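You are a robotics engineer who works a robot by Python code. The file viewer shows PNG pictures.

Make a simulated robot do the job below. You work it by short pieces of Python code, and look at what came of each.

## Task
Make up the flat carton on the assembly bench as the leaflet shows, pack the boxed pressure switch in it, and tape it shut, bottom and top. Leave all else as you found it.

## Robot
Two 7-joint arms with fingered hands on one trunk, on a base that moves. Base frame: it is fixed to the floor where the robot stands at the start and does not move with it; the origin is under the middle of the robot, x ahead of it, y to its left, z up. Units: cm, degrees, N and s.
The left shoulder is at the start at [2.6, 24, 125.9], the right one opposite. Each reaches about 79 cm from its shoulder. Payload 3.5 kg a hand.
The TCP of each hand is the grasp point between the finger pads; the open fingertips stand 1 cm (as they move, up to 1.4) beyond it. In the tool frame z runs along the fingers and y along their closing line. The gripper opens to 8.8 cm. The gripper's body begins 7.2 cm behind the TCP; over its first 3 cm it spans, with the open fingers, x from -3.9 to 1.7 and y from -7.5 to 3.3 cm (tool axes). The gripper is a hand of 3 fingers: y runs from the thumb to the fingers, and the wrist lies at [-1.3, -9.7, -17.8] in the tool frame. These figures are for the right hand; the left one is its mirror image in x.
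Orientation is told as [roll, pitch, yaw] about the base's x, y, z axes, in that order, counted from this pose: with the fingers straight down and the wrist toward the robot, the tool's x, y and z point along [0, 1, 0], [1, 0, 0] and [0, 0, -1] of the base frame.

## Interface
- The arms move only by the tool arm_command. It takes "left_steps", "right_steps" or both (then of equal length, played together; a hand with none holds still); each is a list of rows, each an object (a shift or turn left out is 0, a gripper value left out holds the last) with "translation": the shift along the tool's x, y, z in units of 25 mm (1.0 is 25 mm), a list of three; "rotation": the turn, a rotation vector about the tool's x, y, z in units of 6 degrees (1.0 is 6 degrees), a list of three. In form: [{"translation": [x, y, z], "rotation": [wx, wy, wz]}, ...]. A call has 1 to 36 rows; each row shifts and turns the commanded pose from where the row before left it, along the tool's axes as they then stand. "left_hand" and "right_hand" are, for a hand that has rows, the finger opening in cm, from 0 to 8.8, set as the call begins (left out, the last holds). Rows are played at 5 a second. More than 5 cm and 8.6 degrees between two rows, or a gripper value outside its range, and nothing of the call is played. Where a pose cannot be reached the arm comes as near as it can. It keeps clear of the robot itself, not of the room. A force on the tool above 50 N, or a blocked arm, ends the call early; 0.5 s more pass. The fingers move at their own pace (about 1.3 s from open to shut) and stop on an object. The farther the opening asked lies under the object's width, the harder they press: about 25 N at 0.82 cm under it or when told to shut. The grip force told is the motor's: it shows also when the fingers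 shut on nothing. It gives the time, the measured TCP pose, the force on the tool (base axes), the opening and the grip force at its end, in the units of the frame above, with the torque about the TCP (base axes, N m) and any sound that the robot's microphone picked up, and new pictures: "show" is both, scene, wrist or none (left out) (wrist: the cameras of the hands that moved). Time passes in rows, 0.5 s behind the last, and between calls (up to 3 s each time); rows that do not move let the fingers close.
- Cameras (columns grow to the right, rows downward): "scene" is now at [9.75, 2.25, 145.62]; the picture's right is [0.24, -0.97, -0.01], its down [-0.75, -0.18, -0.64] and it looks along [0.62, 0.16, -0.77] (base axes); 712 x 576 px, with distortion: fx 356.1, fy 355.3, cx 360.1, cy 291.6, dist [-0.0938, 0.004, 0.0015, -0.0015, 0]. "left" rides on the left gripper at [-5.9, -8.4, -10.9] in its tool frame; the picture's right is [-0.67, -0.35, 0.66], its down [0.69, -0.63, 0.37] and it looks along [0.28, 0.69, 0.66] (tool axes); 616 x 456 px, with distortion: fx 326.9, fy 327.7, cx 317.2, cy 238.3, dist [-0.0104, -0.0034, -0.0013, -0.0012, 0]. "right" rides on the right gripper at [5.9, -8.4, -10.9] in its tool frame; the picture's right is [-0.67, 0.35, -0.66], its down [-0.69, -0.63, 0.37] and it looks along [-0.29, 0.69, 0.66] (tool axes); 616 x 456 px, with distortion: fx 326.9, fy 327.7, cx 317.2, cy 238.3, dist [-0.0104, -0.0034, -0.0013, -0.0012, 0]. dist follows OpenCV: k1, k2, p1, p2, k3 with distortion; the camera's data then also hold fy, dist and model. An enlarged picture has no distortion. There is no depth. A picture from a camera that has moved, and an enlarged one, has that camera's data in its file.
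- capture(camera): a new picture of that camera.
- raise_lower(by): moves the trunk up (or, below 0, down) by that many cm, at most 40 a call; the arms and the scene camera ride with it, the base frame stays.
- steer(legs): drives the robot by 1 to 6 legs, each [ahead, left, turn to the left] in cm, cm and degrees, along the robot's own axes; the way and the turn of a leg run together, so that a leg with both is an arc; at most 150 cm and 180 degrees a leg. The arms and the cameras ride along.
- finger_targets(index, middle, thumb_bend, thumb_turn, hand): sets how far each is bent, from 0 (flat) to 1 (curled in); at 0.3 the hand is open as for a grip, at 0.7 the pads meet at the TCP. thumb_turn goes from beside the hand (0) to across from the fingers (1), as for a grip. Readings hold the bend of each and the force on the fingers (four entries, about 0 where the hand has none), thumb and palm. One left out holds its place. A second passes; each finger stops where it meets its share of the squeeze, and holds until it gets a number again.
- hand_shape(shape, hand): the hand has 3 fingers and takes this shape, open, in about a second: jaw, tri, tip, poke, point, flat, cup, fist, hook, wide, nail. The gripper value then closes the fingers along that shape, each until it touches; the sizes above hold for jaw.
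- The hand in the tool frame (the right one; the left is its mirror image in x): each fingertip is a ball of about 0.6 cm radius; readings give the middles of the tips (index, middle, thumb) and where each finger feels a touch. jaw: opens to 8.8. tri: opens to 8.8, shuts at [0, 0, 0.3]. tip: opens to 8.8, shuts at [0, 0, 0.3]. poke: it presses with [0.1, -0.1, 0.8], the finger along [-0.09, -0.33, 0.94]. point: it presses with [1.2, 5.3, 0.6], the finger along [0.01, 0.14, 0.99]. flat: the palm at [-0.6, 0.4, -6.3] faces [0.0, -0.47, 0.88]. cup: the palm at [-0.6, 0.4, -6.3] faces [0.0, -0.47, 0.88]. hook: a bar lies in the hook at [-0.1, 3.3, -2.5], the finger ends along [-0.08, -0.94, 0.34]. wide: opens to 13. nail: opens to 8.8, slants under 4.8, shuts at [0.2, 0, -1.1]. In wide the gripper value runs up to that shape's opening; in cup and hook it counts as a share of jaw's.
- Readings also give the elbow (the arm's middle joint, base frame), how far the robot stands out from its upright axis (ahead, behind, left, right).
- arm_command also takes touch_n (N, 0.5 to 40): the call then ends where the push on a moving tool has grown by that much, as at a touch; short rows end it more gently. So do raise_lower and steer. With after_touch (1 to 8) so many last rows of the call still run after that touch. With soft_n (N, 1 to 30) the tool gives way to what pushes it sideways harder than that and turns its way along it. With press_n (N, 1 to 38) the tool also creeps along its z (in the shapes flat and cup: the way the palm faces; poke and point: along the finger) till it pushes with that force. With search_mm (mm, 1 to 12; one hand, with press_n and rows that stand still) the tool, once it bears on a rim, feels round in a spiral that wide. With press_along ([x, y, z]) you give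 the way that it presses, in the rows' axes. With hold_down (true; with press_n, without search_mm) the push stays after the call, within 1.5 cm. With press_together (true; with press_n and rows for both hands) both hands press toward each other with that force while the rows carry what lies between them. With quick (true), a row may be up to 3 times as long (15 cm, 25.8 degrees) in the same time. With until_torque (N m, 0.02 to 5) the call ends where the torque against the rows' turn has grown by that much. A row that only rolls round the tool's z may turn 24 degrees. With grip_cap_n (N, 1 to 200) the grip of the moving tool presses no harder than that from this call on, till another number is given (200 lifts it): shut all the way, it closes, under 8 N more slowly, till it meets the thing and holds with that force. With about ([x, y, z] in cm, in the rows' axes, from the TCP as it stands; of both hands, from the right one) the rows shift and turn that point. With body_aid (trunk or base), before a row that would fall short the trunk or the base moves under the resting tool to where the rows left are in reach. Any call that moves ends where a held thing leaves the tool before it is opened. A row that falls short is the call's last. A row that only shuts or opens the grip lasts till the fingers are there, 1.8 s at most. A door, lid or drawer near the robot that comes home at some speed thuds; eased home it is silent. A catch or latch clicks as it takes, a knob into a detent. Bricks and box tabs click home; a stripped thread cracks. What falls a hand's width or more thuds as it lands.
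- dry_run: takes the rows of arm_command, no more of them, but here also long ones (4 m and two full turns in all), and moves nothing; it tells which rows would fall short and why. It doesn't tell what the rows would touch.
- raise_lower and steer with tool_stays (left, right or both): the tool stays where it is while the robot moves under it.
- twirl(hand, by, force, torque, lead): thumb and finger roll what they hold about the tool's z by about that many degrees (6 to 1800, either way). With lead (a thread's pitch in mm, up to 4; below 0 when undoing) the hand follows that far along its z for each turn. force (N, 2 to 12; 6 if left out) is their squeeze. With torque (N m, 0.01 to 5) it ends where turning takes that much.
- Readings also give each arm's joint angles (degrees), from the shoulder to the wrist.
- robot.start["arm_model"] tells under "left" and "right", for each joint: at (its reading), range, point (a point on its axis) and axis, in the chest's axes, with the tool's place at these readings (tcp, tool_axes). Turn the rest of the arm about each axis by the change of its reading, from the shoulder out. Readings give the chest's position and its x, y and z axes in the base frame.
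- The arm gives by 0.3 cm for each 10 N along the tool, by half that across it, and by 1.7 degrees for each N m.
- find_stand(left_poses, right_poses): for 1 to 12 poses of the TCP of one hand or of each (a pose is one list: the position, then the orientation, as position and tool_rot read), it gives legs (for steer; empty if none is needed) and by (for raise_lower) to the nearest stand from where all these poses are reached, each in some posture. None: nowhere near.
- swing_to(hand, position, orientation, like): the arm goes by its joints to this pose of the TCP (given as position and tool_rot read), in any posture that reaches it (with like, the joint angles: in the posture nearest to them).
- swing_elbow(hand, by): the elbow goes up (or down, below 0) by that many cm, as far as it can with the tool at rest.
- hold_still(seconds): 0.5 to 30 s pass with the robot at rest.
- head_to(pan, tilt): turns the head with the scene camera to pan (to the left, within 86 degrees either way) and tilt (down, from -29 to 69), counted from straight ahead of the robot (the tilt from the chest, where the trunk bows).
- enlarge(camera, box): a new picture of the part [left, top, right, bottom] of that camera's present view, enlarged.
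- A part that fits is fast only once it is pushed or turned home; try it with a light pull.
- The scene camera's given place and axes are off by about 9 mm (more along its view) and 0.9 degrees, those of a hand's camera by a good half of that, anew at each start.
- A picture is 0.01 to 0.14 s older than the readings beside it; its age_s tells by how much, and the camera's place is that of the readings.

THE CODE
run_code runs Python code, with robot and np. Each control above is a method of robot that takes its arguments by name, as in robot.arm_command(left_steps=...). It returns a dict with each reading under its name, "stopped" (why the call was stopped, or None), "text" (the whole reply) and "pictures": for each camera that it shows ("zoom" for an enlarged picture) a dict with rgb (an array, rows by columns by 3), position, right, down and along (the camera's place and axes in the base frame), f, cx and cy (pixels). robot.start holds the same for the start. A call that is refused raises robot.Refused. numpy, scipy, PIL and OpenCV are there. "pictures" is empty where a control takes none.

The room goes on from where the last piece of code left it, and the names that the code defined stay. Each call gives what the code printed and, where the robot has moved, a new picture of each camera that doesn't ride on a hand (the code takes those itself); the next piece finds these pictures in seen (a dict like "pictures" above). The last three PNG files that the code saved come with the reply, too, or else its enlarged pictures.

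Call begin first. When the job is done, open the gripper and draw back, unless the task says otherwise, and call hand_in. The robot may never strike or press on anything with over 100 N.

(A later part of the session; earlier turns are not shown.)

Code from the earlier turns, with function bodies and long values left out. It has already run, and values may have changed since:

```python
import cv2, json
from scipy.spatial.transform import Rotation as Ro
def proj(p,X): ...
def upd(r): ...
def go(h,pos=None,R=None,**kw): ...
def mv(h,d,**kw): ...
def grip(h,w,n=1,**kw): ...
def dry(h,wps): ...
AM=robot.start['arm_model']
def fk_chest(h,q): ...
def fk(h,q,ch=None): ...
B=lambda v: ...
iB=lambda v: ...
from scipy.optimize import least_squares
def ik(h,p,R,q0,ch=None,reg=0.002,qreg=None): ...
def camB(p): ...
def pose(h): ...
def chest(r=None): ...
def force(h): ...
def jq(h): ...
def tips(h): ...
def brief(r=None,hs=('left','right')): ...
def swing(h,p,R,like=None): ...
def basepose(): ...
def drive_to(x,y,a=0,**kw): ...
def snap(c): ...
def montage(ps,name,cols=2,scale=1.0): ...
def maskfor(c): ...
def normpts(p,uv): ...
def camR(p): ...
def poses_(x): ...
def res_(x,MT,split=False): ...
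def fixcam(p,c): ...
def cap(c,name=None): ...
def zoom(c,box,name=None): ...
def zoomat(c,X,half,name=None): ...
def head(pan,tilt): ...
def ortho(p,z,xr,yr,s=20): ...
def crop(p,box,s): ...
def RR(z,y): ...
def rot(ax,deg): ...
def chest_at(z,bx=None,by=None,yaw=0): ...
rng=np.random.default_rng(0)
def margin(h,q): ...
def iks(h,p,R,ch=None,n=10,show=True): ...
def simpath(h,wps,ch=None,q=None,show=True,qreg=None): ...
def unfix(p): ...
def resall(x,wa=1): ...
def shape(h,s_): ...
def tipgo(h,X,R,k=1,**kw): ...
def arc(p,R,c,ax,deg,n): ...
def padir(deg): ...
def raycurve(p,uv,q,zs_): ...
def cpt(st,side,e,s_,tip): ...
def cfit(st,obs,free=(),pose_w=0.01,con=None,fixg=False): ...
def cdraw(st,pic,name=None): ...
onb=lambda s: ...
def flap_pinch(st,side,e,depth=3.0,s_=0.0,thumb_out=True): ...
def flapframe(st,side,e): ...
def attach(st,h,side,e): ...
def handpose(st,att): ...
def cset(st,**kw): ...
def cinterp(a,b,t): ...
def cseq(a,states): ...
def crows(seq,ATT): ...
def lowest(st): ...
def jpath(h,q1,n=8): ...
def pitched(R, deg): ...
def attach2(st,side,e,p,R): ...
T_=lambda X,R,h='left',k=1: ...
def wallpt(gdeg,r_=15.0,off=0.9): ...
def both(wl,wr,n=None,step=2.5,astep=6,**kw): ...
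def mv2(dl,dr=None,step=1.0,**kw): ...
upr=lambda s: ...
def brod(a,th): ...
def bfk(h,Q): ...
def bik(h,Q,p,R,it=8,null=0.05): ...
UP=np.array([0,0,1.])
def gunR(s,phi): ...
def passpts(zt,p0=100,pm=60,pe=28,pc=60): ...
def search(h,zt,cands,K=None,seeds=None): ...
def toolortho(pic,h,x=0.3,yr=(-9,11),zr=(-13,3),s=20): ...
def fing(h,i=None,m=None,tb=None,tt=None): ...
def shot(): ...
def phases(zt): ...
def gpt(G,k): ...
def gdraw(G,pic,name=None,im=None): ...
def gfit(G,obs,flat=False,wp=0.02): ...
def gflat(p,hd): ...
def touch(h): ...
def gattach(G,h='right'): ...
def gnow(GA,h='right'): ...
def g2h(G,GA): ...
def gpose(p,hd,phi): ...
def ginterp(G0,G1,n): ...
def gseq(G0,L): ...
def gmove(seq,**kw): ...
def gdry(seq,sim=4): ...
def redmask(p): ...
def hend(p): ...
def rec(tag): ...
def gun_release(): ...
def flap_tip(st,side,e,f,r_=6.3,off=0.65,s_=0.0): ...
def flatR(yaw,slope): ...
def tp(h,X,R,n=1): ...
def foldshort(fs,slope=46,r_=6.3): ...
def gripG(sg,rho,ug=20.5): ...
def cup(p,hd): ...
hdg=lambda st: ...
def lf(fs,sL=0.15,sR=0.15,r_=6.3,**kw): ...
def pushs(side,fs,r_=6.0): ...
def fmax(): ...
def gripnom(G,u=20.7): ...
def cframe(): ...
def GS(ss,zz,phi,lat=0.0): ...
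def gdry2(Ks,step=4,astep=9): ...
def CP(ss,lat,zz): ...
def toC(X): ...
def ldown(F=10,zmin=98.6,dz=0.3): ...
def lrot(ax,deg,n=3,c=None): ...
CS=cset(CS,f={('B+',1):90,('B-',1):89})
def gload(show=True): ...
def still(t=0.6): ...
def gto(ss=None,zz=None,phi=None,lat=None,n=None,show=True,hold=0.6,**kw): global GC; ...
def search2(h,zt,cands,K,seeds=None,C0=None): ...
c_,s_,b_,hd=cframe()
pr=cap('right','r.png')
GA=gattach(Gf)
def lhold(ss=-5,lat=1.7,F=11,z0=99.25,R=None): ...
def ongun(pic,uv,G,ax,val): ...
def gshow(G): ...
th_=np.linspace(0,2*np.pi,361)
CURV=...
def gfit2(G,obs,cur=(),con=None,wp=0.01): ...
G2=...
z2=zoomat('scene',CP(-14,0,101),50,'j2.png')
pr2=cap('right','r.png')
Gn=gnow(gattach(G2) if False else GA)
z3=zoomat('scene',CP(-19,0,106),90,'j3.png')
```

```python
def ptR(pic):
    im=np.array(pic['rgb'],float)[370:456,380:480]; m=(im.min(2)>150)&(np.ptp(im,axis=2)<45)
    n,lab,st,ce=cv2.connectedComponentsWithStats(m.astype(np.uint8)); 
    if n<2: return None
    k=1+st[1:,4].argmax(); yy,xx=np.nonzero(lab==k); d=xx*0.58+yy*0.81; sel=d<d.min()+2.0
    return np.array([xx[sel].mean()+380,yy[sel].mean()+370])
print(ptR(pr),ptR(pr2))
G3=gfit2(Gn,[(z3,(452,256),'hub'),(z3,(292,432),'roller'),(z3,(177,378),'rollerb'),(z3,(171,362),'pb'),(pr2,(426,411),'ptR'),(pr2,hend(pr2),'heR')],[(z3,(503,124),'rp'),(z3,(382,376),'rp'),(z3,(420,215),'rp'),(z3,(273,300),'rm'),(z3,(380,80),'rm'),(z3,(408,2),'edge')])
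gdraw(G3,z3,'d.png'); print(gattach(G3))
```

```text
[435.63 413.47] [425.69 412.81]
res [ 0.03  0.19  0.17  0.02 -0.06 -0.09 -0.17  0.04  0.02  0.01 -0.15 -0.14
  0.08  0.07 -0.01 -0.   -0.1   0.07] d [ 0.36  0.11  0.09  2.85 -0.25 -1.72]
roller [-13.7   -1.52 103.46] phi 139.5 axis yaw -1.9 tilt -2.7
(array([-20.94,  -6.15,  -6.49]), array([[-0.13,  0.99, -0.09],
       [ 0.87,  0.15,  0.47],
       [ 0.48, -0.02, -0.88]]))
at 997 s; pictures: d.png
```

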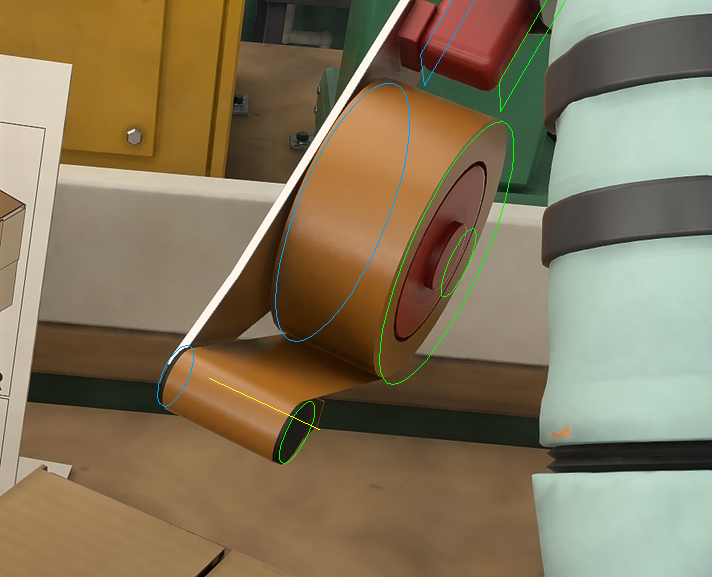

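```python
GA=gattach(G3)
ldown(15,zmin=98.7,dz=0.2)
seq=gseq(gnow(GA),[(GS(-16,102,150,0),6),(GS(-16,93.6,150,0),8)])
simpath('right',[g2h(g,GA) for g in seq[5::8]])
gmove(seq,quiet=True); GC=[-16,93.6,150,0.0]; still(1); gload()
gto(-14.2)
for ss in (-13.6,-13.1,-12.6,-12.2,-11.8,-11.4,-11.0):
    f=gto(ss)
    if f[0]<-7.5: break
pr2=cap('right','r.png'); print(hend(pr2),ptR(pr2))
Gn=gnow(GA); z2=zoomat('scene',CP(-17,0,100),90,'j2.png'); gdraw(Gn,z2,'d.png')
```

```text
[-4.86  1.89 99.29] [ 0.53 -0.41 13.8 ] [6.9, 5.5, 0.0, 0.1, 1.6, 0.0]
[-4.85  1.78 99.2 ] [ 0.9 -1.1 16.6] [8.1, 6.1, 0.0, 0.0, 2.1, 0.1]
   [106.52  -0.83 107.71] [  81.   28.   22.   59.   36. -109.  149.] err 0.0 m 23 elb [ 69.  -8. 104.]
   [106.52  -0.83  99.31] [  69.   27.   17.   63.   37. -100.  148.] err 0.0 m 24 elb [ 67. -10.  99.]
roller [-16.23  -0.1   93.68] phi 149.7 Fr [0.1 0.1 0.1] F [ 0.1 -0.1  0.1] M [ 0.04 -0.02  0.02] | L [-0.7 -0.  17.6] ff [26.6, 17.1, 0.0, 0.0, 47.7, 69.6]  []
roller [-14.39   0.09  93.47] phi 149.7 Fr [-0.5  0.1  0.3] F [-0.3  0.4  1. ] M [ 0.07 -0.01  0.03] | L [ 0.2  1.3 16.5] ff [26.9, 17.1, 0.0, 0.0, 47.8, 69.6]  []
roller [-13.93  -0.01  93.59] phi 149.7 Fr [0.5 0.3 0.1] F [0.7 0.8 1.1] M [ 0.1  -0.    0.01] | L [-0.1  0.6 16.1] ff [27.0, 17.1, 0.0, 0.0, 47.7, 69.6]  []
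roller [-13.35   0.08  93.48] phi 149.7 Fr [-0.9 -0.2  0.3] F [-0.7 -0.5  0.8] M [0.05 0.01 0.  ] | L [-0.3 -0.1 17.2] ff [27.1, 17.1, 0.0, 0.1, 47.7, 69.6]  []
roller [-12.82  -0.1   93.53] phi 149.7 Fr [ 0.6  0.1 -0. ] F [0.6 0.1 0. ] M [ 0.06 -0.02 -0.02] | L [-1.7 -0.1 17.2] ff [27.2, 17.2, 0.0, 0.1, 47.7, 69.6]  []
roller [-12.55  -0.12  93.54] phi 149.6 Fr [-1.  -0.1  0. ] F [-0.8 -0.5  0.3] M [0.06 0.08 0.03] | L [-0.7  1.4 17.6] ff [27.6, 17.2, 0.1, 0.0, 48.7, 69.0]  []
roller [-12.1    0.15  93.44] phi 149.4 Fr [-3.4  0.1  0.3] F [-3.  -0.7  1. ] M [0.05 0.15 0.2 ] | L [ 1.  -0.3 17.2] ff [28.1, 17.0, 0.0, 0.1, 50.2, 68.5]  []
roller [-11.89   0.25  93.35] phi 149.3 Fr [-5.4  0.   0.5] F [-5.4  0.4  1. ] M [0.08 0.25 0.25] | L [-0.6  0.4 17.9] ff [28.1, 16.8, 0.0, 0.0, 50.2, 67.3]  []
roller [-11.57   0.38  93.23] phi 149.2 Fr [-5.8  0.4  0.1] F [-5.7  0.8  0.7] M [0.11 0.35 0.34] | L [ 1.3 -0.4 16.6] ff [28.1, 16.5, 0.0, 0.0, 50.7, 65.7]  []
[300.45  65.68] [416.07 401.2 ]
at 1016 s; pictures: scene, r.png, j2.png, d.png
```

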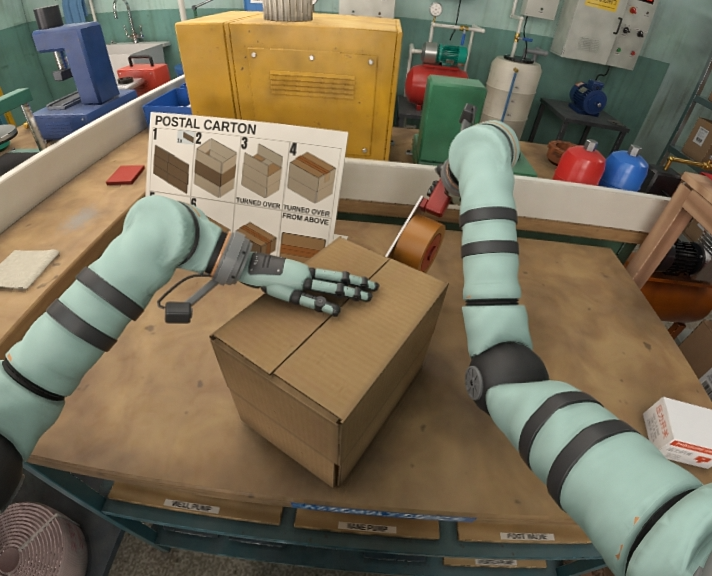

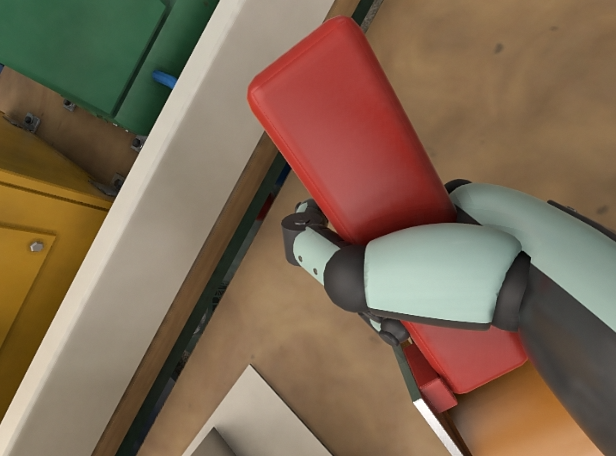

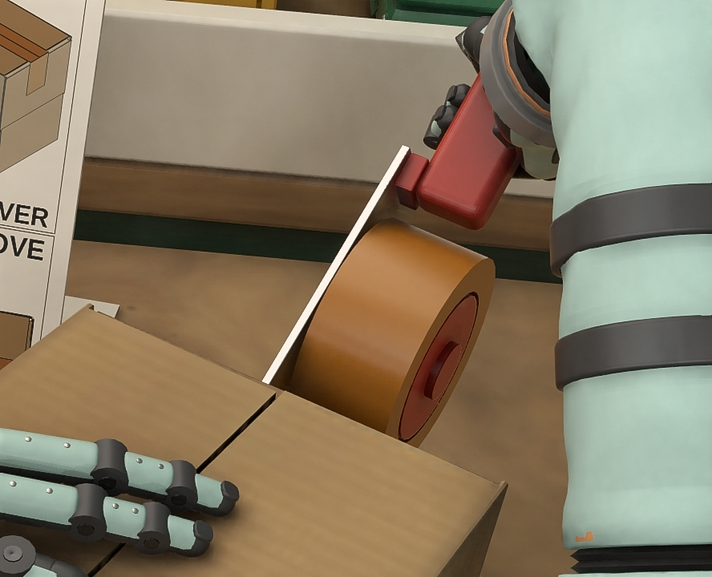

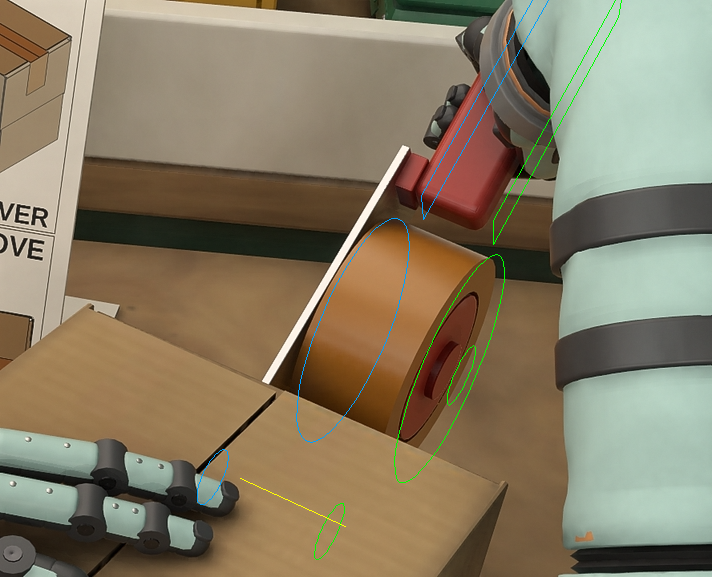

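```python
simpath('right',[g2h(GS(-11,94.2,ph),GA) for ph in (155,160,165)])
gto(-11.0,94.2,160)
for ss in (-10.7,-10.4,-10.1):
    if gload(False)[0]<-8.5: break
    f=gto(ss)
pr2=cap('right','r.png'); print(hend(pr2),ptR(pr2))
for zz in (94.7,95.2): gto(zz=zz,hold=1.2)
Gn=gnow(GA); z2=zoomat('scene',CP(-17,0,100),90,'j2.png'); gdraw(Gn,z2,'d.png')
```

```text
[102.53   1.42  98.01] [  67.   18.   26.   74.   36. -114.  153.] err 0.0 m 19 elb [66. -7. 96.]
   [102.75   1.3   96.09] [  67.   19.   26.   70.   40. -114.  155.] err 0.0 m 17 elb [66. -8. 96.]
   [102.82   1.26  94.15] [  68.   21.   26.   65.   43. -114.  156.] err 0.0 m 16 elb [66. -8. 96.]
roller [-11.21   0.14  94.11] phi 159.5 Fr [-4.2  0.4 -0.7] F [-4.1  0.3  0.1] M [0.04 0.28 0.28] | L [ 2.  -0.2 18.1] ff [26.0, 16.8, 0.0, 0.0, 44.5, 52.7]  []
roller [-11.25   0.4   93.9 ] phi 159.4 Fr [-6.1  0.6 -0.7] F [-6.   0.3  0.3] M [0.08 0.34 0.44] | L [ 2.2  0.2 17. ] ff [27.3, 19.3, 0.0, 0.0, 46.5, 56.1]  []
roller [-11.07   0.43  93.9 ] phi 159.0 Fr [-8.5  0.7 -1. ] F [-8.3  0.7  0.9] M [0.11 0.5  0.59] | L [ 1.6  0.4 17.7] ff [28.7, 21.3, 0.0, 0.1, 49.7, 58.2]  []
[298.97  72.01] [414.07 389.2 ]
roller [-10.93   0.42  94.27] phi 158.9 Fr [-6.5  0.9 -1.8] F [-6.4  1.7  0.2] M [0.06 0.63 0.5 ] | L [ 1.9  0.3 17.8] ff [29.8, 22.5, 0.1, 0.1, 52.0, 62.7]  []
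roller [-10.91   0.4   94.76] phi 158.9 Fr [-6.8  0.4 -1.9] F [-6.6 -0.5 -1.4] M [0.06 0.63 0.44] | L [ 2.6 -0.1 16.8] ff [30.7, 23.2, 0.1, 0.0, 52.1, 64.9]  []
at 1025 s; pictures: scene, r.png, j2.png, d.png
```

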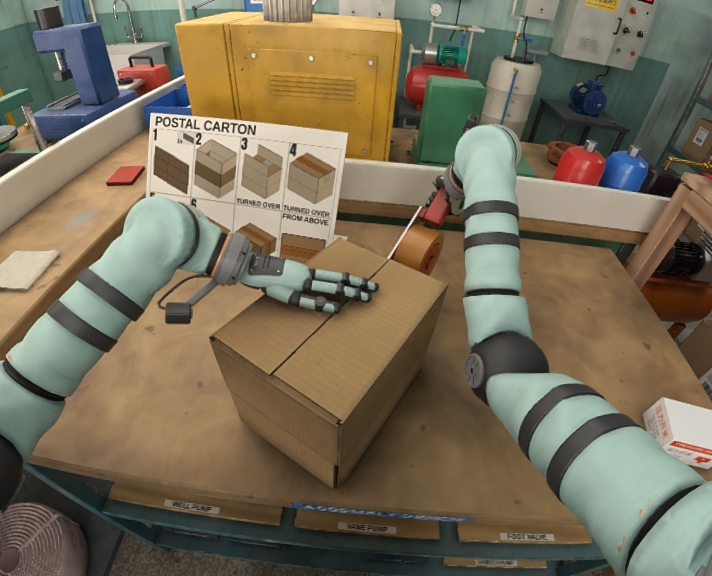

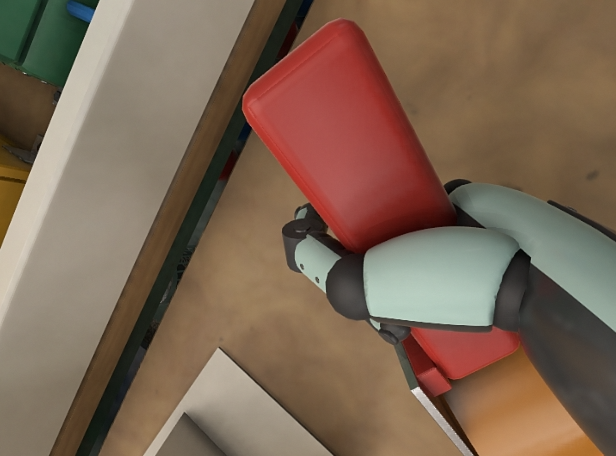

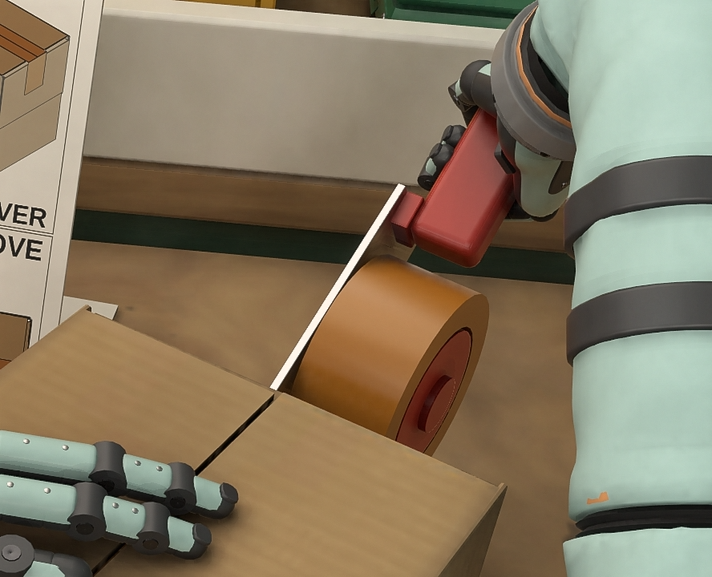

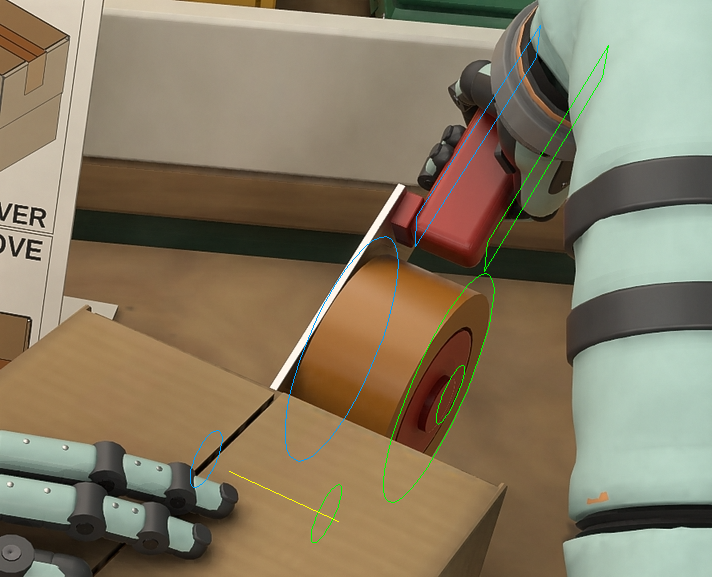

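```python
pr2=cap('right','r.png'); print(hend(pr2),ptR(pr2))
G4=gfit2(Gn,[(z2,(441,405),'hub'),(z2,(401,186),'pt'),(pr2,ptR(pr2),'ptR'),(pr2,hend(pr2),'heR')],[(z2,(274,386),'edge'),(z2,(486,297),'rp'),(z2,(425,360),'rp'),(z2,(305,350),'rm'),(z2,(385,255),'rm')],con=lambda g:[(toC(g[0])[0]+13.2)*1.0])
gdraw(G4,z2,'d.png'); print(gattach(G4)); still(2); gload()
```

```text
[302.12  65.75] [409.83 388.5 ]
res [-0.05  0.07  0.06 -0.12  0.03 -0.   -0.02  0.02 -0.03 -0.01  0.15 -0.12
 -0.04 -0.01] d [  0.29   0.04  -0.34  -7.28 -14.49  -3.09]
roller [-13.21  -0.95  88.78] phi 142.7 axis yaw -1.9 tilt -0.8
(array([-21.61,  -1.2 ,  -2.27]), array([[ 0.15,  0.98, -0.15],
       [ 0.89, -0.07,  0.46],
       [ 0.44, -0.2 , -0.88]]))
roller [-10.91   0.4   94.76] phi 158.9 Fr [-6.7  0.4 -1.9] F [-6.6  0.6 -0.9] M [-0.    0.63  0.42] | L [ 1.4 -0.2 18.1] ff [30.7, 23.2, 0.0, 0.1, 52.2, 65.0]  []
at 1027 s; pictures: scene, r.png, d.png
```

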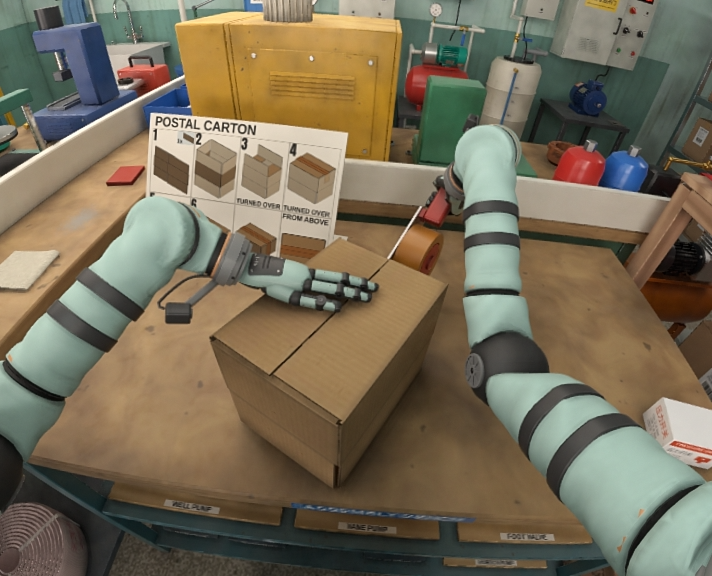

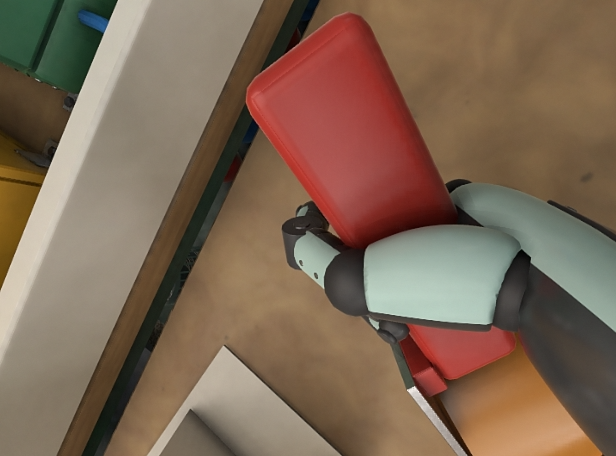

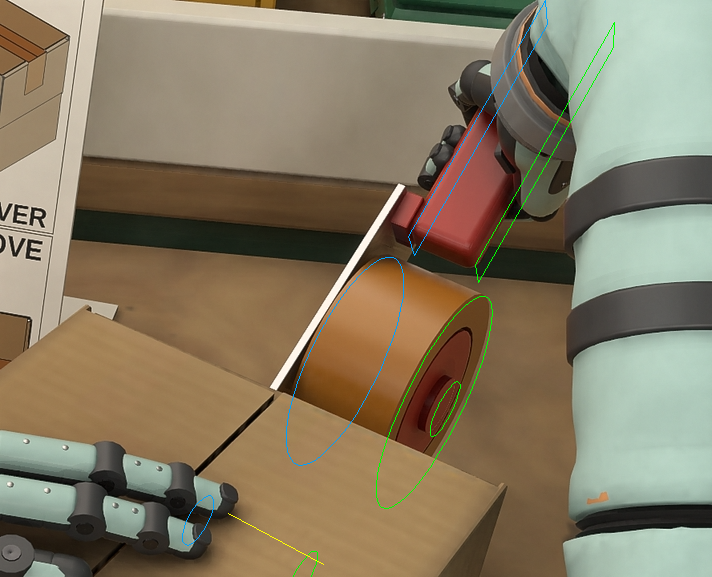

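```python
for zz in (96.2,97.2,98.2,99.2):
    gto(zz=zz,hold=1.5)
pr2=cap('right','r.png'); print(hend(pr2),ptR(pr2))
Gn=gnow(GA); z2=zoomat('scene',CP(-17,0,101),90,'j2.png'); gdraw(Gn,z2,'d.png')
```

```text
roller [-10.89   0.31  95.75] phi 158.9 Fr [-6.4  0.2 -1.6] F [-6.2 -0.   0.1] M [0.05 0.57 0.37] | L [ 1.5  0.6 19.4] ff [31.2, 23.7, 0.0, 0.1, 51.5, 65.8]  []
roller [-10.89   0.17  96.73] phi 158.9 Fr [-7.2  0.  -1.3] F [-7.  -0.1  0.2] M [0.05 0.52 0.36] | L [ 0.9 -0.1 17.1] ff [31.2, 23.4, 0.1, 0.0, 51.3, 66.1]  []
roller [-10.85   0.25  97.76] phi 159.0 Fr [-6.1  0.  -1.5] F [-5.9 -0.   0.3] M [0.02 0.54 0.3 ] | L [ 1.3  0.2 17.7] ff [31.3, 23.6, 0.0, 0.1, 51.6, 66.2]  []
roller [-10.77   0.3   98.77] phi 159.1 Fr [-5.4 -0.1 -1.3] F [-5.  -1.  -0.1] M [0.05 0.47 0.27] | L [ 2.4  0.6 17.4] ff [31.3, 23.5, 0.0, 0.0, 51.4, 66.5]  []
[303.21  63.28] [408.29 389.07]
at 1036 s; pictures: scene, r.png, j2.png, d.png
```

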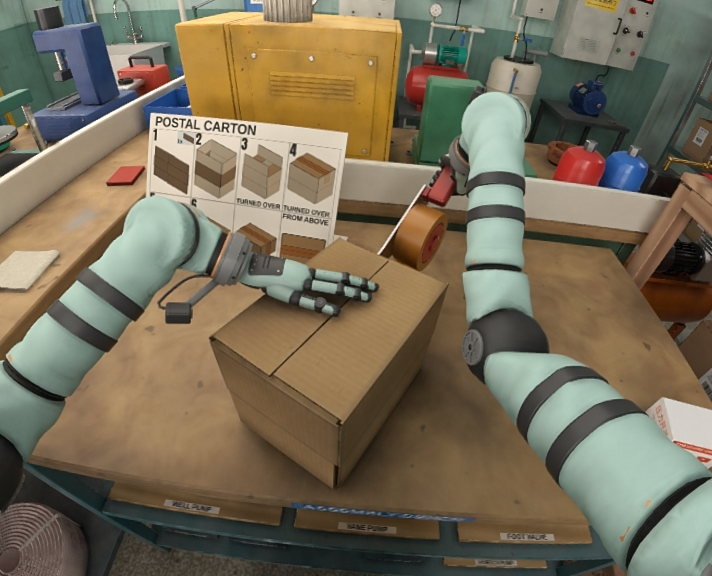

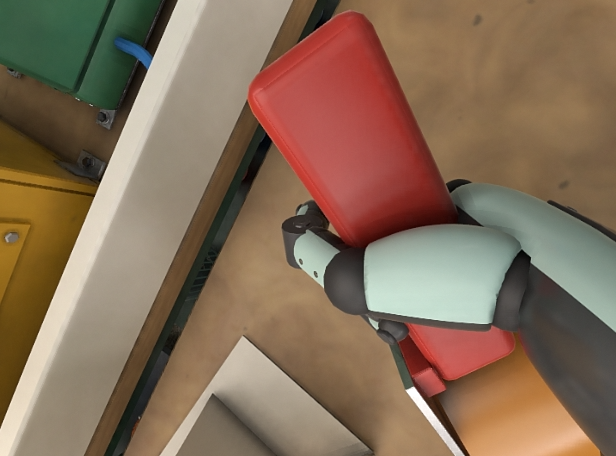

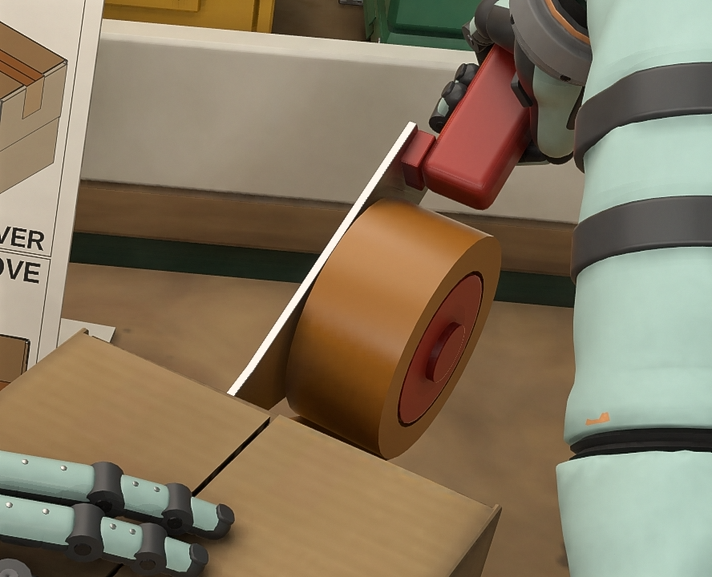

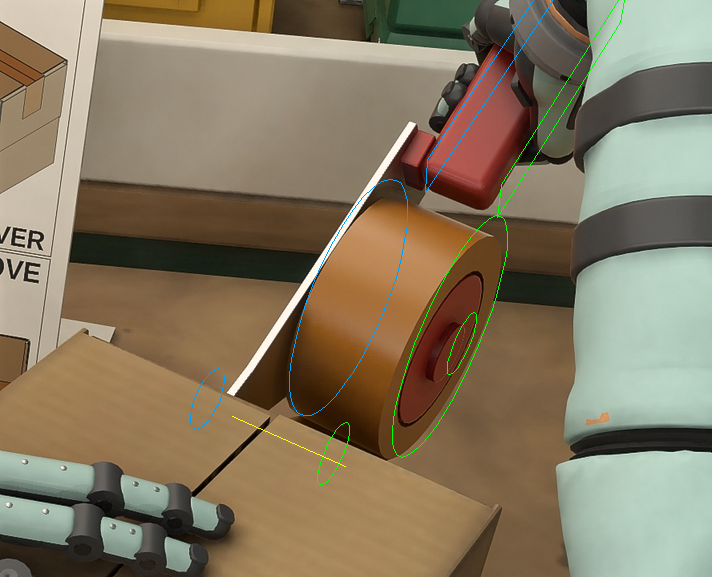

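```python
print(pose('right')[0]); simpath('right',[g2h(GS(-10.2,zz,ph),GA) for zz,ph in ((101,159),(104,159))])
gto(-10.2,100.4,hold=1); gto(zz=101.8,hold=1); gto(zz=103.0,hold=1)
pr2=cap('right','r.png'); print(hend(pr2),ptR(pr2),pose('right')[0])
Gn=gnow(GA); z2=zoomat('scene',CP(-17,0,103),90,'j2.png')
```

```text
[102.46   1.46 101.01]
   [102.02   1.71 103.27] [  76.   18.   30.   71.   39. -125.  158.] err 0.0 m 14 elb [ 67.  -5. 100.]
   [102.02   1.71 106.27] [  80.   20.   29.   69.   41. -128.  160.] err 0.0 m 12 elb [ 68.  -5. 102.]
roller [-10.73   0.19  99.89] phi 158.9 Fr [-6.6 -0.1 -1.7] F [-6.6  0.8  0.4] M [0.02 0.6  0.27] | L [ 1.8  0.4 17.5] ff [31.8, 25.3, 0.1, 0.1, 52.6, 66.6]  []
roller [-10.7    0.22 101.21] phi 158.9 Fr [-7.1 -0.3 -1.7] F [-6.9 -0.2  0.6] M [0.07 0.63 0.27] | L [ 0.8  0.2 15.9] ff [31.7, 25.1, 0.1, 0.0, 53.1, 66.6]  []
roller [-10.71   0.23 102.66] phi 158.9 Fr [-7.1 -0.2 -1.6] F [-6.9 -0.2  0.5] M [0.06 0.59 0.3 ] | L [ 1.9 -0.1 16.9] ff [31.9, 26.2, 0.1, 0.0, 53.2, 66.7]  []
[304.65  62.32] [407.93 387.  ] [102.44   1.57 104.96]
at 1043 s; pictures: scene, r.png, j2.png
```

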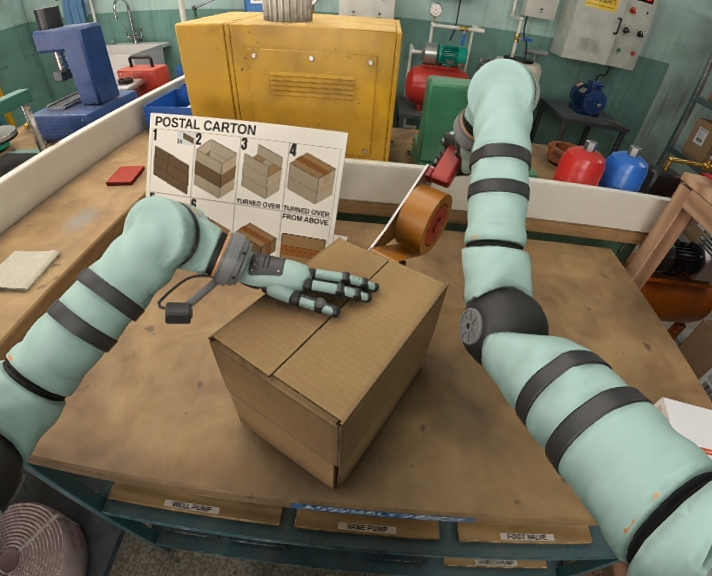

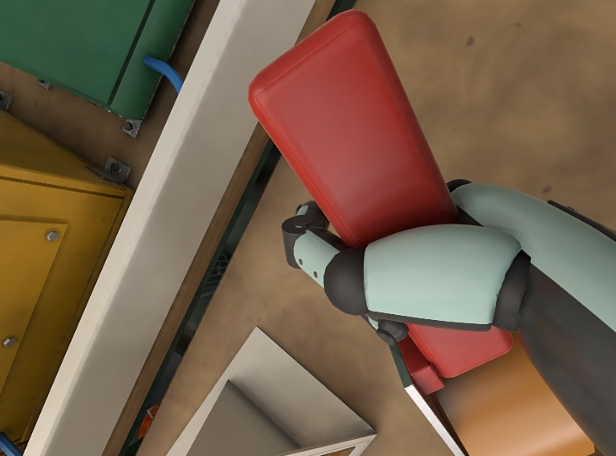

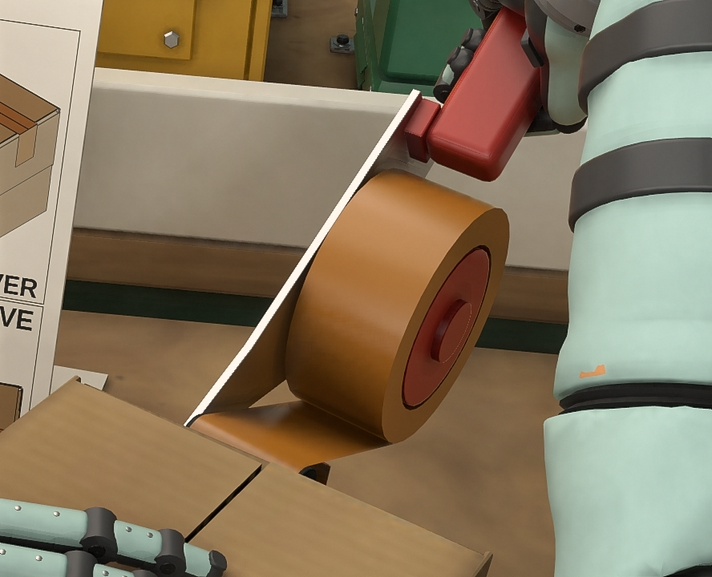

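```python
gto(zz=104.0,hold=1)
gto(-11.5,103.4,hold=0.6); gto(-12.6,103.0,hold=0.6)
z1=zoomat('scene',CP(-13,0,99),50,'j1.png')
gto(-13.2,105.5,152,hold=1)
z2=zoomat('scene',CP(-14,0,101),50,'j2.png')
```

```text
roller [-10.7    0.25 103.53] phi 158.9 Fr [-6.5 -0.  -1.7] F [-6.5  0.6 -0.6] M [0.02 0.58 0.3 ] | L [ 1.9  1.2 17.7] ff [31.6, 25.4, 0.1, 0.0, 53.2, 66.6]  []
roller [-11.59  -0.09 103.38] phi 160.0 Fr [-0.1 -0.1  0.2] F [-0.1  0.1 -0.1] M [ 0.06 -0.03 -0.02] | L [ 0.   0.9 17.7] ff [31.0, 20.4, 0.0, 0.0, 46.8, 70.8]  []
roller [-12.77   0.11 103.07] phi 159.9 Fr [ 0.3 -0.   0.3] F [0.2 0.3 0.2] M [ 0.1  -0.06 -0.03] | L [ 1.4  0.  17. ] ff [31.1, 20.4, 0.0, 0.0, 46.8, 70.6]  []
roller [-13.36   0.07 105.46] phi 151.9 Fr [0.4 0.  0.1] F [ 0.6 -0.3  1. ] M [ 0.07 -0.01 -0.02] | L [-0.5  0.  16.7] ff [31.3, 20.3, 0.0, 0.0, 46.6, 70.9]  []
at 1051 s; pictures: scene, j1.png, j2.png
```

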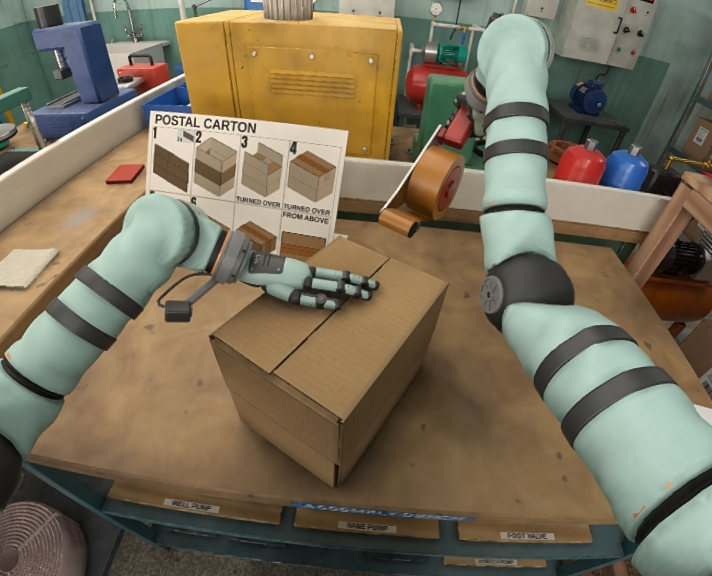

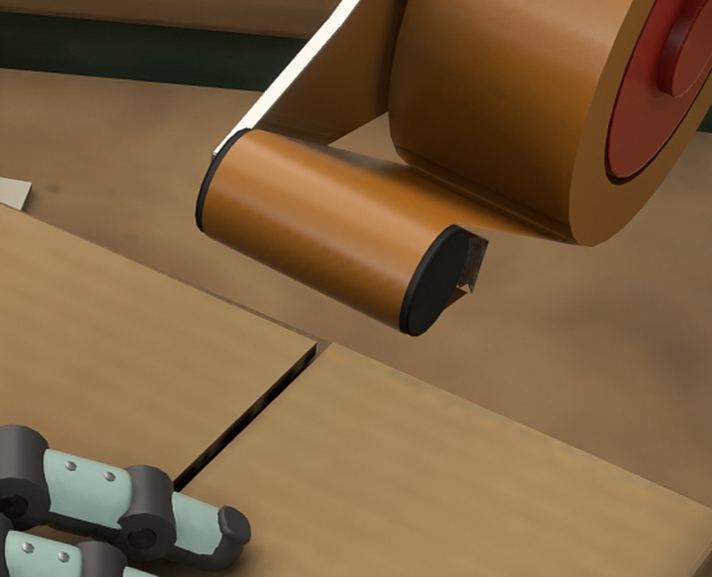

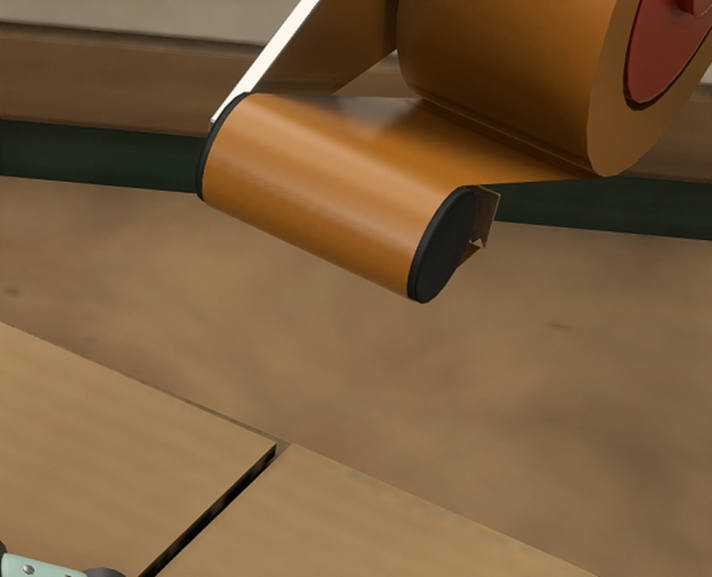

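```python
pr2=cap('right','r.png'); p,R=pose('right')
camp=R.T@(pr2['position']-p); cr=R.T@pr2['right']; cd=R.T@pr2['down']; ca=R.T@pr2['along']
Wc=CP(-12.4,0,94); best=[]
for ss in (-18,-22,-26):
  for lat in (10,15,20,25):
    for zz in (90,96,102):
      for dy in (30,50,70,90):
        for ph in (90,110,130):
          G_=(CP(ss,lat,zz),gunR(padir(hdg(CS)+dy),ph)); p_,R_=g2h(G_,GA); cpos=p_+R_@camp; d=R_.T@(Wc-cpos)
          if d@ca<5: continue
          u=317+327*(d@cr)/(d@ca); v=238+327*(d@cd)/(d@ca)
          if not((40<u<200 and 130<v<400) or (470<u<580 and 30<v<130)): continue
          cs=(-12.4-toC(cpos)[0])/np.linalg.norm(d)
          if cs<0.2: continue
          q,e=ik('right',p_,R_,jq('right'),qreg=[60,40,0,80,60,-90,100])
          if e<0.1 and q[3]>40: best.append((round(cs,2),ss,lat,zz,dy,ph,round(u),round(v),q.round(0),round(margin('right',q))))
for b in sorted(best,key=lambda x:-x[0])[:12]: print(b)
```

```text
at 1051 s; pictures: r.png
```

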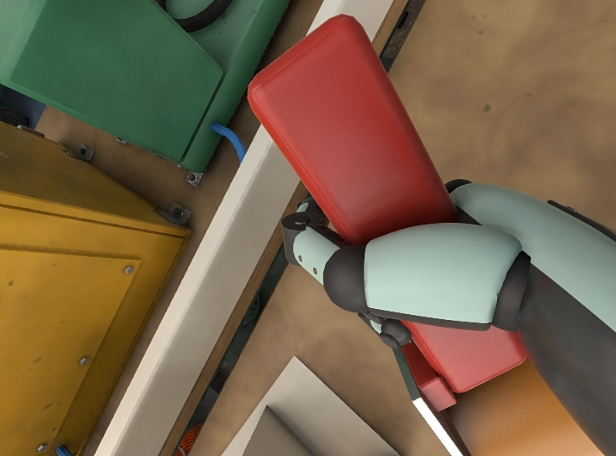

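```python
mask=np.ones((456,616),np.uint8)
cv2.fillPoly(mask,[np.array([[215,80],[350,-10],[470,160],[616,190],[616,456],[380,456],[330,350],[260,260]],np.int32)],0)
dist=cv2.distanceTransform(np.pad(mask,1),cv2.DIST_L2,3)[1:-1,1:-1]
c,C=chest(); PP=[];RS=[];info=[]
for k in range(200000):
    ss=rng.uniform(-32,-14); lat=rng.uniform(0,35); zz=rng.uniform(90,115); dy=rng.uniform(0,130); ph=rng.uniform(90,190); tl=rng.uniform(-30,30)
    sd=padir(150.5+dy); Rg_=rot(sd,tl)@gunR(sd,ph); R_=Rg_@GA[1].T
    p0=np.r_[CS['p'][:2],0]+s_*ss+b_*lat+UP*zz; p_=p0-R_@GA[0]; cpos=p_+R_@camp; d=R_.T@(Wc-cpos)
    if d@ca<5: continue
    u=317+327*(d@cr)/(d@ca); v=238+327*(d@cd)/(d@ca)
    if not(0<u<615 and 0<v<455) or dist[int(v),int(u)]<45: continue
    cs=(-12.4-toC(cpos)[0])/np.linalg.norm(d)
    if cs<0.25 or (p0+Rg_@[6.14,10.6,0])[2]<89: continue
    PP.append(C.T@(p_-c)); RS.append(C.T@R_); info.append((round(cs,2),round(ss),round(lat),round(zz),round(dy),round(ph),round(tl),round(u),round(v),p_,R_))
    if len(PP)>1500: break
print(len(PP),k)
Q,e,P=bik('right',np.tile(jq('right'),(len(PP),1)),np.array(PP),np.array(RS),it=40)
rg=np.array(AM['right']['range']); mg=np.minimum(np.minimum(Q-rg[:,0],rg[:,1]-Q).min(1),np.minimum(np.abs(Q[:,5])-15,Q[:,3]-25))
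ok=np.nonzero((e<0.3)&(mg>10)&(Q[:,5]<0))[0]; print(len(ok))
ok=sorted(ok,key=lambda i:np.abs(Q[i]-jq('right')).max()-60*info[i][0])
for i in ok[:10]: print(i,info[i][:9],Q[i].round(0),round(mg[i]))
```

```text
1501 51650
834
865 (np.float64(0.61), -21, 25, 113, 59, 179, 11, 188, 404) [ 113.   29.   97.   35.  -20. -144.   95.] 10
834 (np.float64(0.66), -15, 19, 113, 52, 190, 13, 240, 400) [ 112.   21.  103.   38.  -29. -144.  109.] 13
854 (np.float64(0.67), -22, 31, 114, 60, 186, 13, 74, 408) [ 113.   30.  104.   42.  -37. -143.   85.] 17
705 (np.float64(0.67), -22, 26, 109, 76, 189, 10, 114, 373) [ 109.   19.  105.   44.  -34. -143.   77.] 19
665 (np.float64(0.73), -18, 25, 109, 59, 190, 6, 170, 398) [ 110.   22.  110.   45.  -33. -144.   93.] 20
610 (np.float64(0.63), -21, 30, 109, 54, 169, 3, 183, 409) [ 114.   29.  105.   53.  -23. -141.   79.] 23
1092 (np.float64(0.66), -17, 21, 106, 59, 177, -2, 278, 383) [ 111.   19.  108.   48.  -16. -143.   92.] 21
1333 (np.float64(0.75), -16, 22, 112, 36, 186, -7, 282, 384) [ 112.   31.  113.   42.  -20. -145.  113.] 17
419 (np.float64(0.76), -15, 26, 106, 50, 186, -1, 192, 395) [ 112.   19.  114.   60.  -32. -142.   88.] 22
1161 (np.float64(0.83), -14, 22, 105, 40, 187, -12, 266, 402) [ 108.   24.  118.   53.  -19. -144.  103.] 20
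at 1051 s; pictures: none, as the robot has not moved
```

```python
def viewG(ss,lat,zz,dy,ph,tl):
    sd=padir(hdg(CS)+dy); G_=(CP(ss,lat,zz),rot(sd,tl)@gunR(sd,ph)); p_,R_=g2h(G_,GA); cpos=p_+R_@camp; d=R_.T@(Wc-cpos)
    print((ss,lat,zz,dy,ph,tl),'uv',round(317+327*(d@cr)/(d@ca)),round(238+327*(d@cd)/(d@ca)),'cos',round((-12.4-toC(cpos)[0])/np.linalg.norm(d),2),'cam',toC(cpos).round(0)); return G_
for k in [(-13,20,104,30,175,-8),(-13,22,104,40,170,-5),(-15,24,104,45,165,-5),(-14,26,104,50,155,-10)]:
    Gv=viewG(*k); simpath('right',[g2h(Gv,GA)])
```

```text
(-13, 20, 104, 30, 175, -8) uv 310 457 cos 0.75 cam [-37.   8. 114.]
   [ 94.86  -4.86 100.78] [  95.   17.   84.   68.   36. -164.  131.] err 0.0 m 0 elb [ 68.  -3. 108.]
(-13, 22, 104, 40, 170, -5) uv 286 427 cos 0.67 cam [-33.   7. 116.]
   [ 92.91  -3.17 102.43] [ 100.   13.   88.   72.   27. -164.  117.] err 0.0 m 0 elb [ 67.  -0. 110.]
(-15, 24, 104, 45, 165, -5) uv 273 419 cos 0.63 cam [-33.   8. 118.]
   [ 92.94  -4.25 104.36] [  65.   45.   18.   70.  120. -151.  155.] err 0.0 m 13 elb [ 68. -20. 101.]
(-14, 26, 104, 50, 155, -10) uv 297 373 cos 0.51 cam [-30.  12. 122.]
   [ 90.04  -4.57 108.58] [  60.   47.   22.   80.  126. -145.  152.] err 0.0 m 19 elb [ 67. -22. 100.]
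at 1051 s; pictures: none, as the robot has not moved
```

```python
Gv=viewG(-19,29,105,52,160,-3); Gh=gnow(GA)
seq=gseq(Gh,[(GS(-16,106,145,10),5),(Gv,16)])
if gdry(seq,5):
    gmove(seq); pv=cap('right','r.png'); zv=zoomat('right',Wc,90,'v.png')
```

```text
(-19, 29, 105, 52, 160, -3) uv 230 403 cos 0.59 cam [-34.  12. 121.]
   [101.09  -9.25 113.56] [  77.   30.   32.   80.   46. -133.  150.] err 0.0 m 22 elb [ 69. -11. 103.]
   [100.46  -8.93 111.39] [  77.   34.   35.   73.   64. -139.  143.] err 0.0 m 25 elb [ 69. -13. 103.]
   [ 97.94  -8.42 109.3 ] [  74.   41.   30.   68.   90. -147.  144.] err 0.0 m 17 elb [ 69. -17. 103.]
   [ 93.57  -8.25 107.46] [  66.   54.   15.   65.  121. -145.  142.] err 0.0 m 19 elb [ 67. -23. 104.]
every row is in reach
t=1055.4 stopped=None
 right: p=[ 92.46  -8.23 107.11] rpy=[ 49.   52.4 -21.1] F=[-0.4 -0.1 -4.3] M=[ 0.25 -0.24 -0.03] w=2.77 g=82.7 ff=[32.5, 19.5, 0.1, 0.0, 45.7, 67.9] j=[ 108   24   95   67   20 -166   99] elb=[ 68.  -4. 115.]
  > stops so far: 1, the hardest at 52 N
at 1055 s; pictures: scene, r.png, v.png
```

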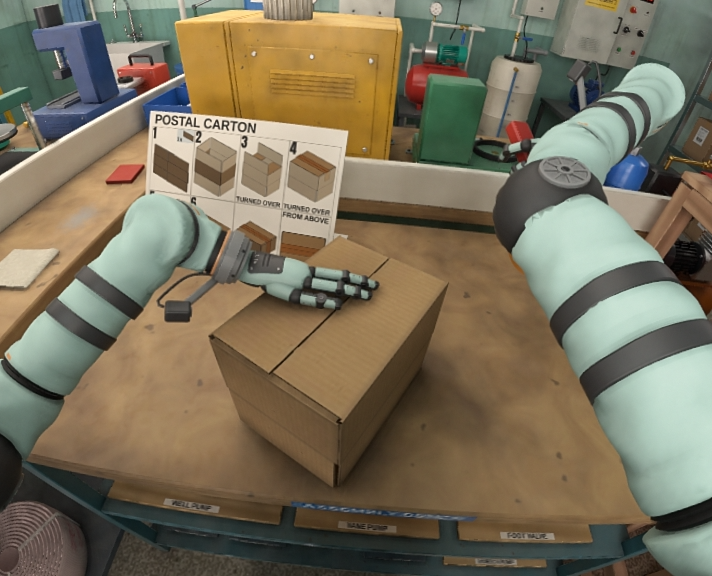

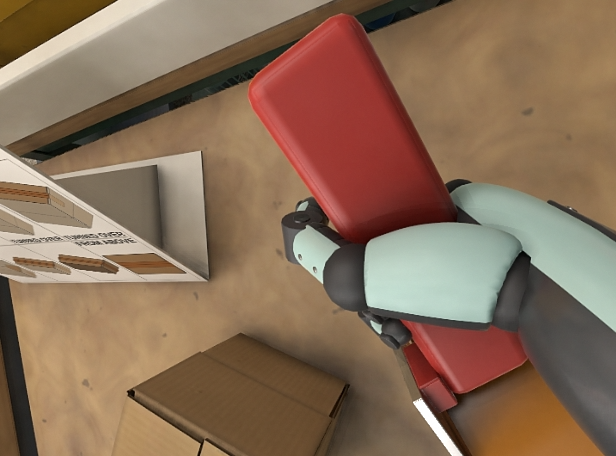

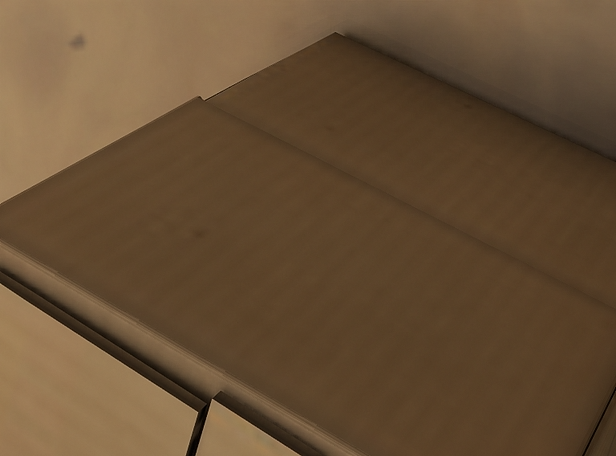

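```python
seq=gseq(gnow(GA),[(GS(-16,106,145,10),16),(GS(-13,105,100,0),10)])
if gdry(seq,13): gmove(seq)
still(1); pr2=cap('right','r.png'); print(hend(pr2),ptR(pr2))
Gn=gnow(GA); z3=zoomat('scene',gpt(Gn,'hub')+[0,0,-2],105,'j3.png'); gdraw(Gn,z3,'d.png')
```

```text
[100.92  -9.1  112.24] [  91.   18.   59.   77.   21. -129.  120.] err 0.0 m 35 elb [ 68.  -4. 107.]
   [ 93.41   6.58 125.16] [  76.   14.    8.  103.    4. -104.  132.] err 0.0 m 37 elb [66. -2. 99.]
every row is in reach
t=1060.7 stopped=stopped in row 25 (right hand): the arm was blocked (forearm on something outside); the commanded pose is now the measured one
 right: p=[ 96.27   1.96 123.15] rpy=[ 77.6  10.5 -58.2] F=[ 0.6  0.7 -3.9] M=[ 0.07 -0.18  0.  ] w=2.88 g=83.2 ff=[33.8, 18.9, 0.0, 0.0, 44.5, 68.9] j=[  83    3   32   99   -2 -102  116] elb=[ 64.   3. 102.]
  > the right forearm leant on something, up to 47 N
  > stops so far: 2, the hardest at 52 N
  > stopped in row 25 (right hand): the arm was blocked (forearm on something outside); the commanded pose is now the measured one
[300.7   67.33] [421.18 407.  ]
at 1062 s; pictures: scene, r.png, j3.png, d.png
```

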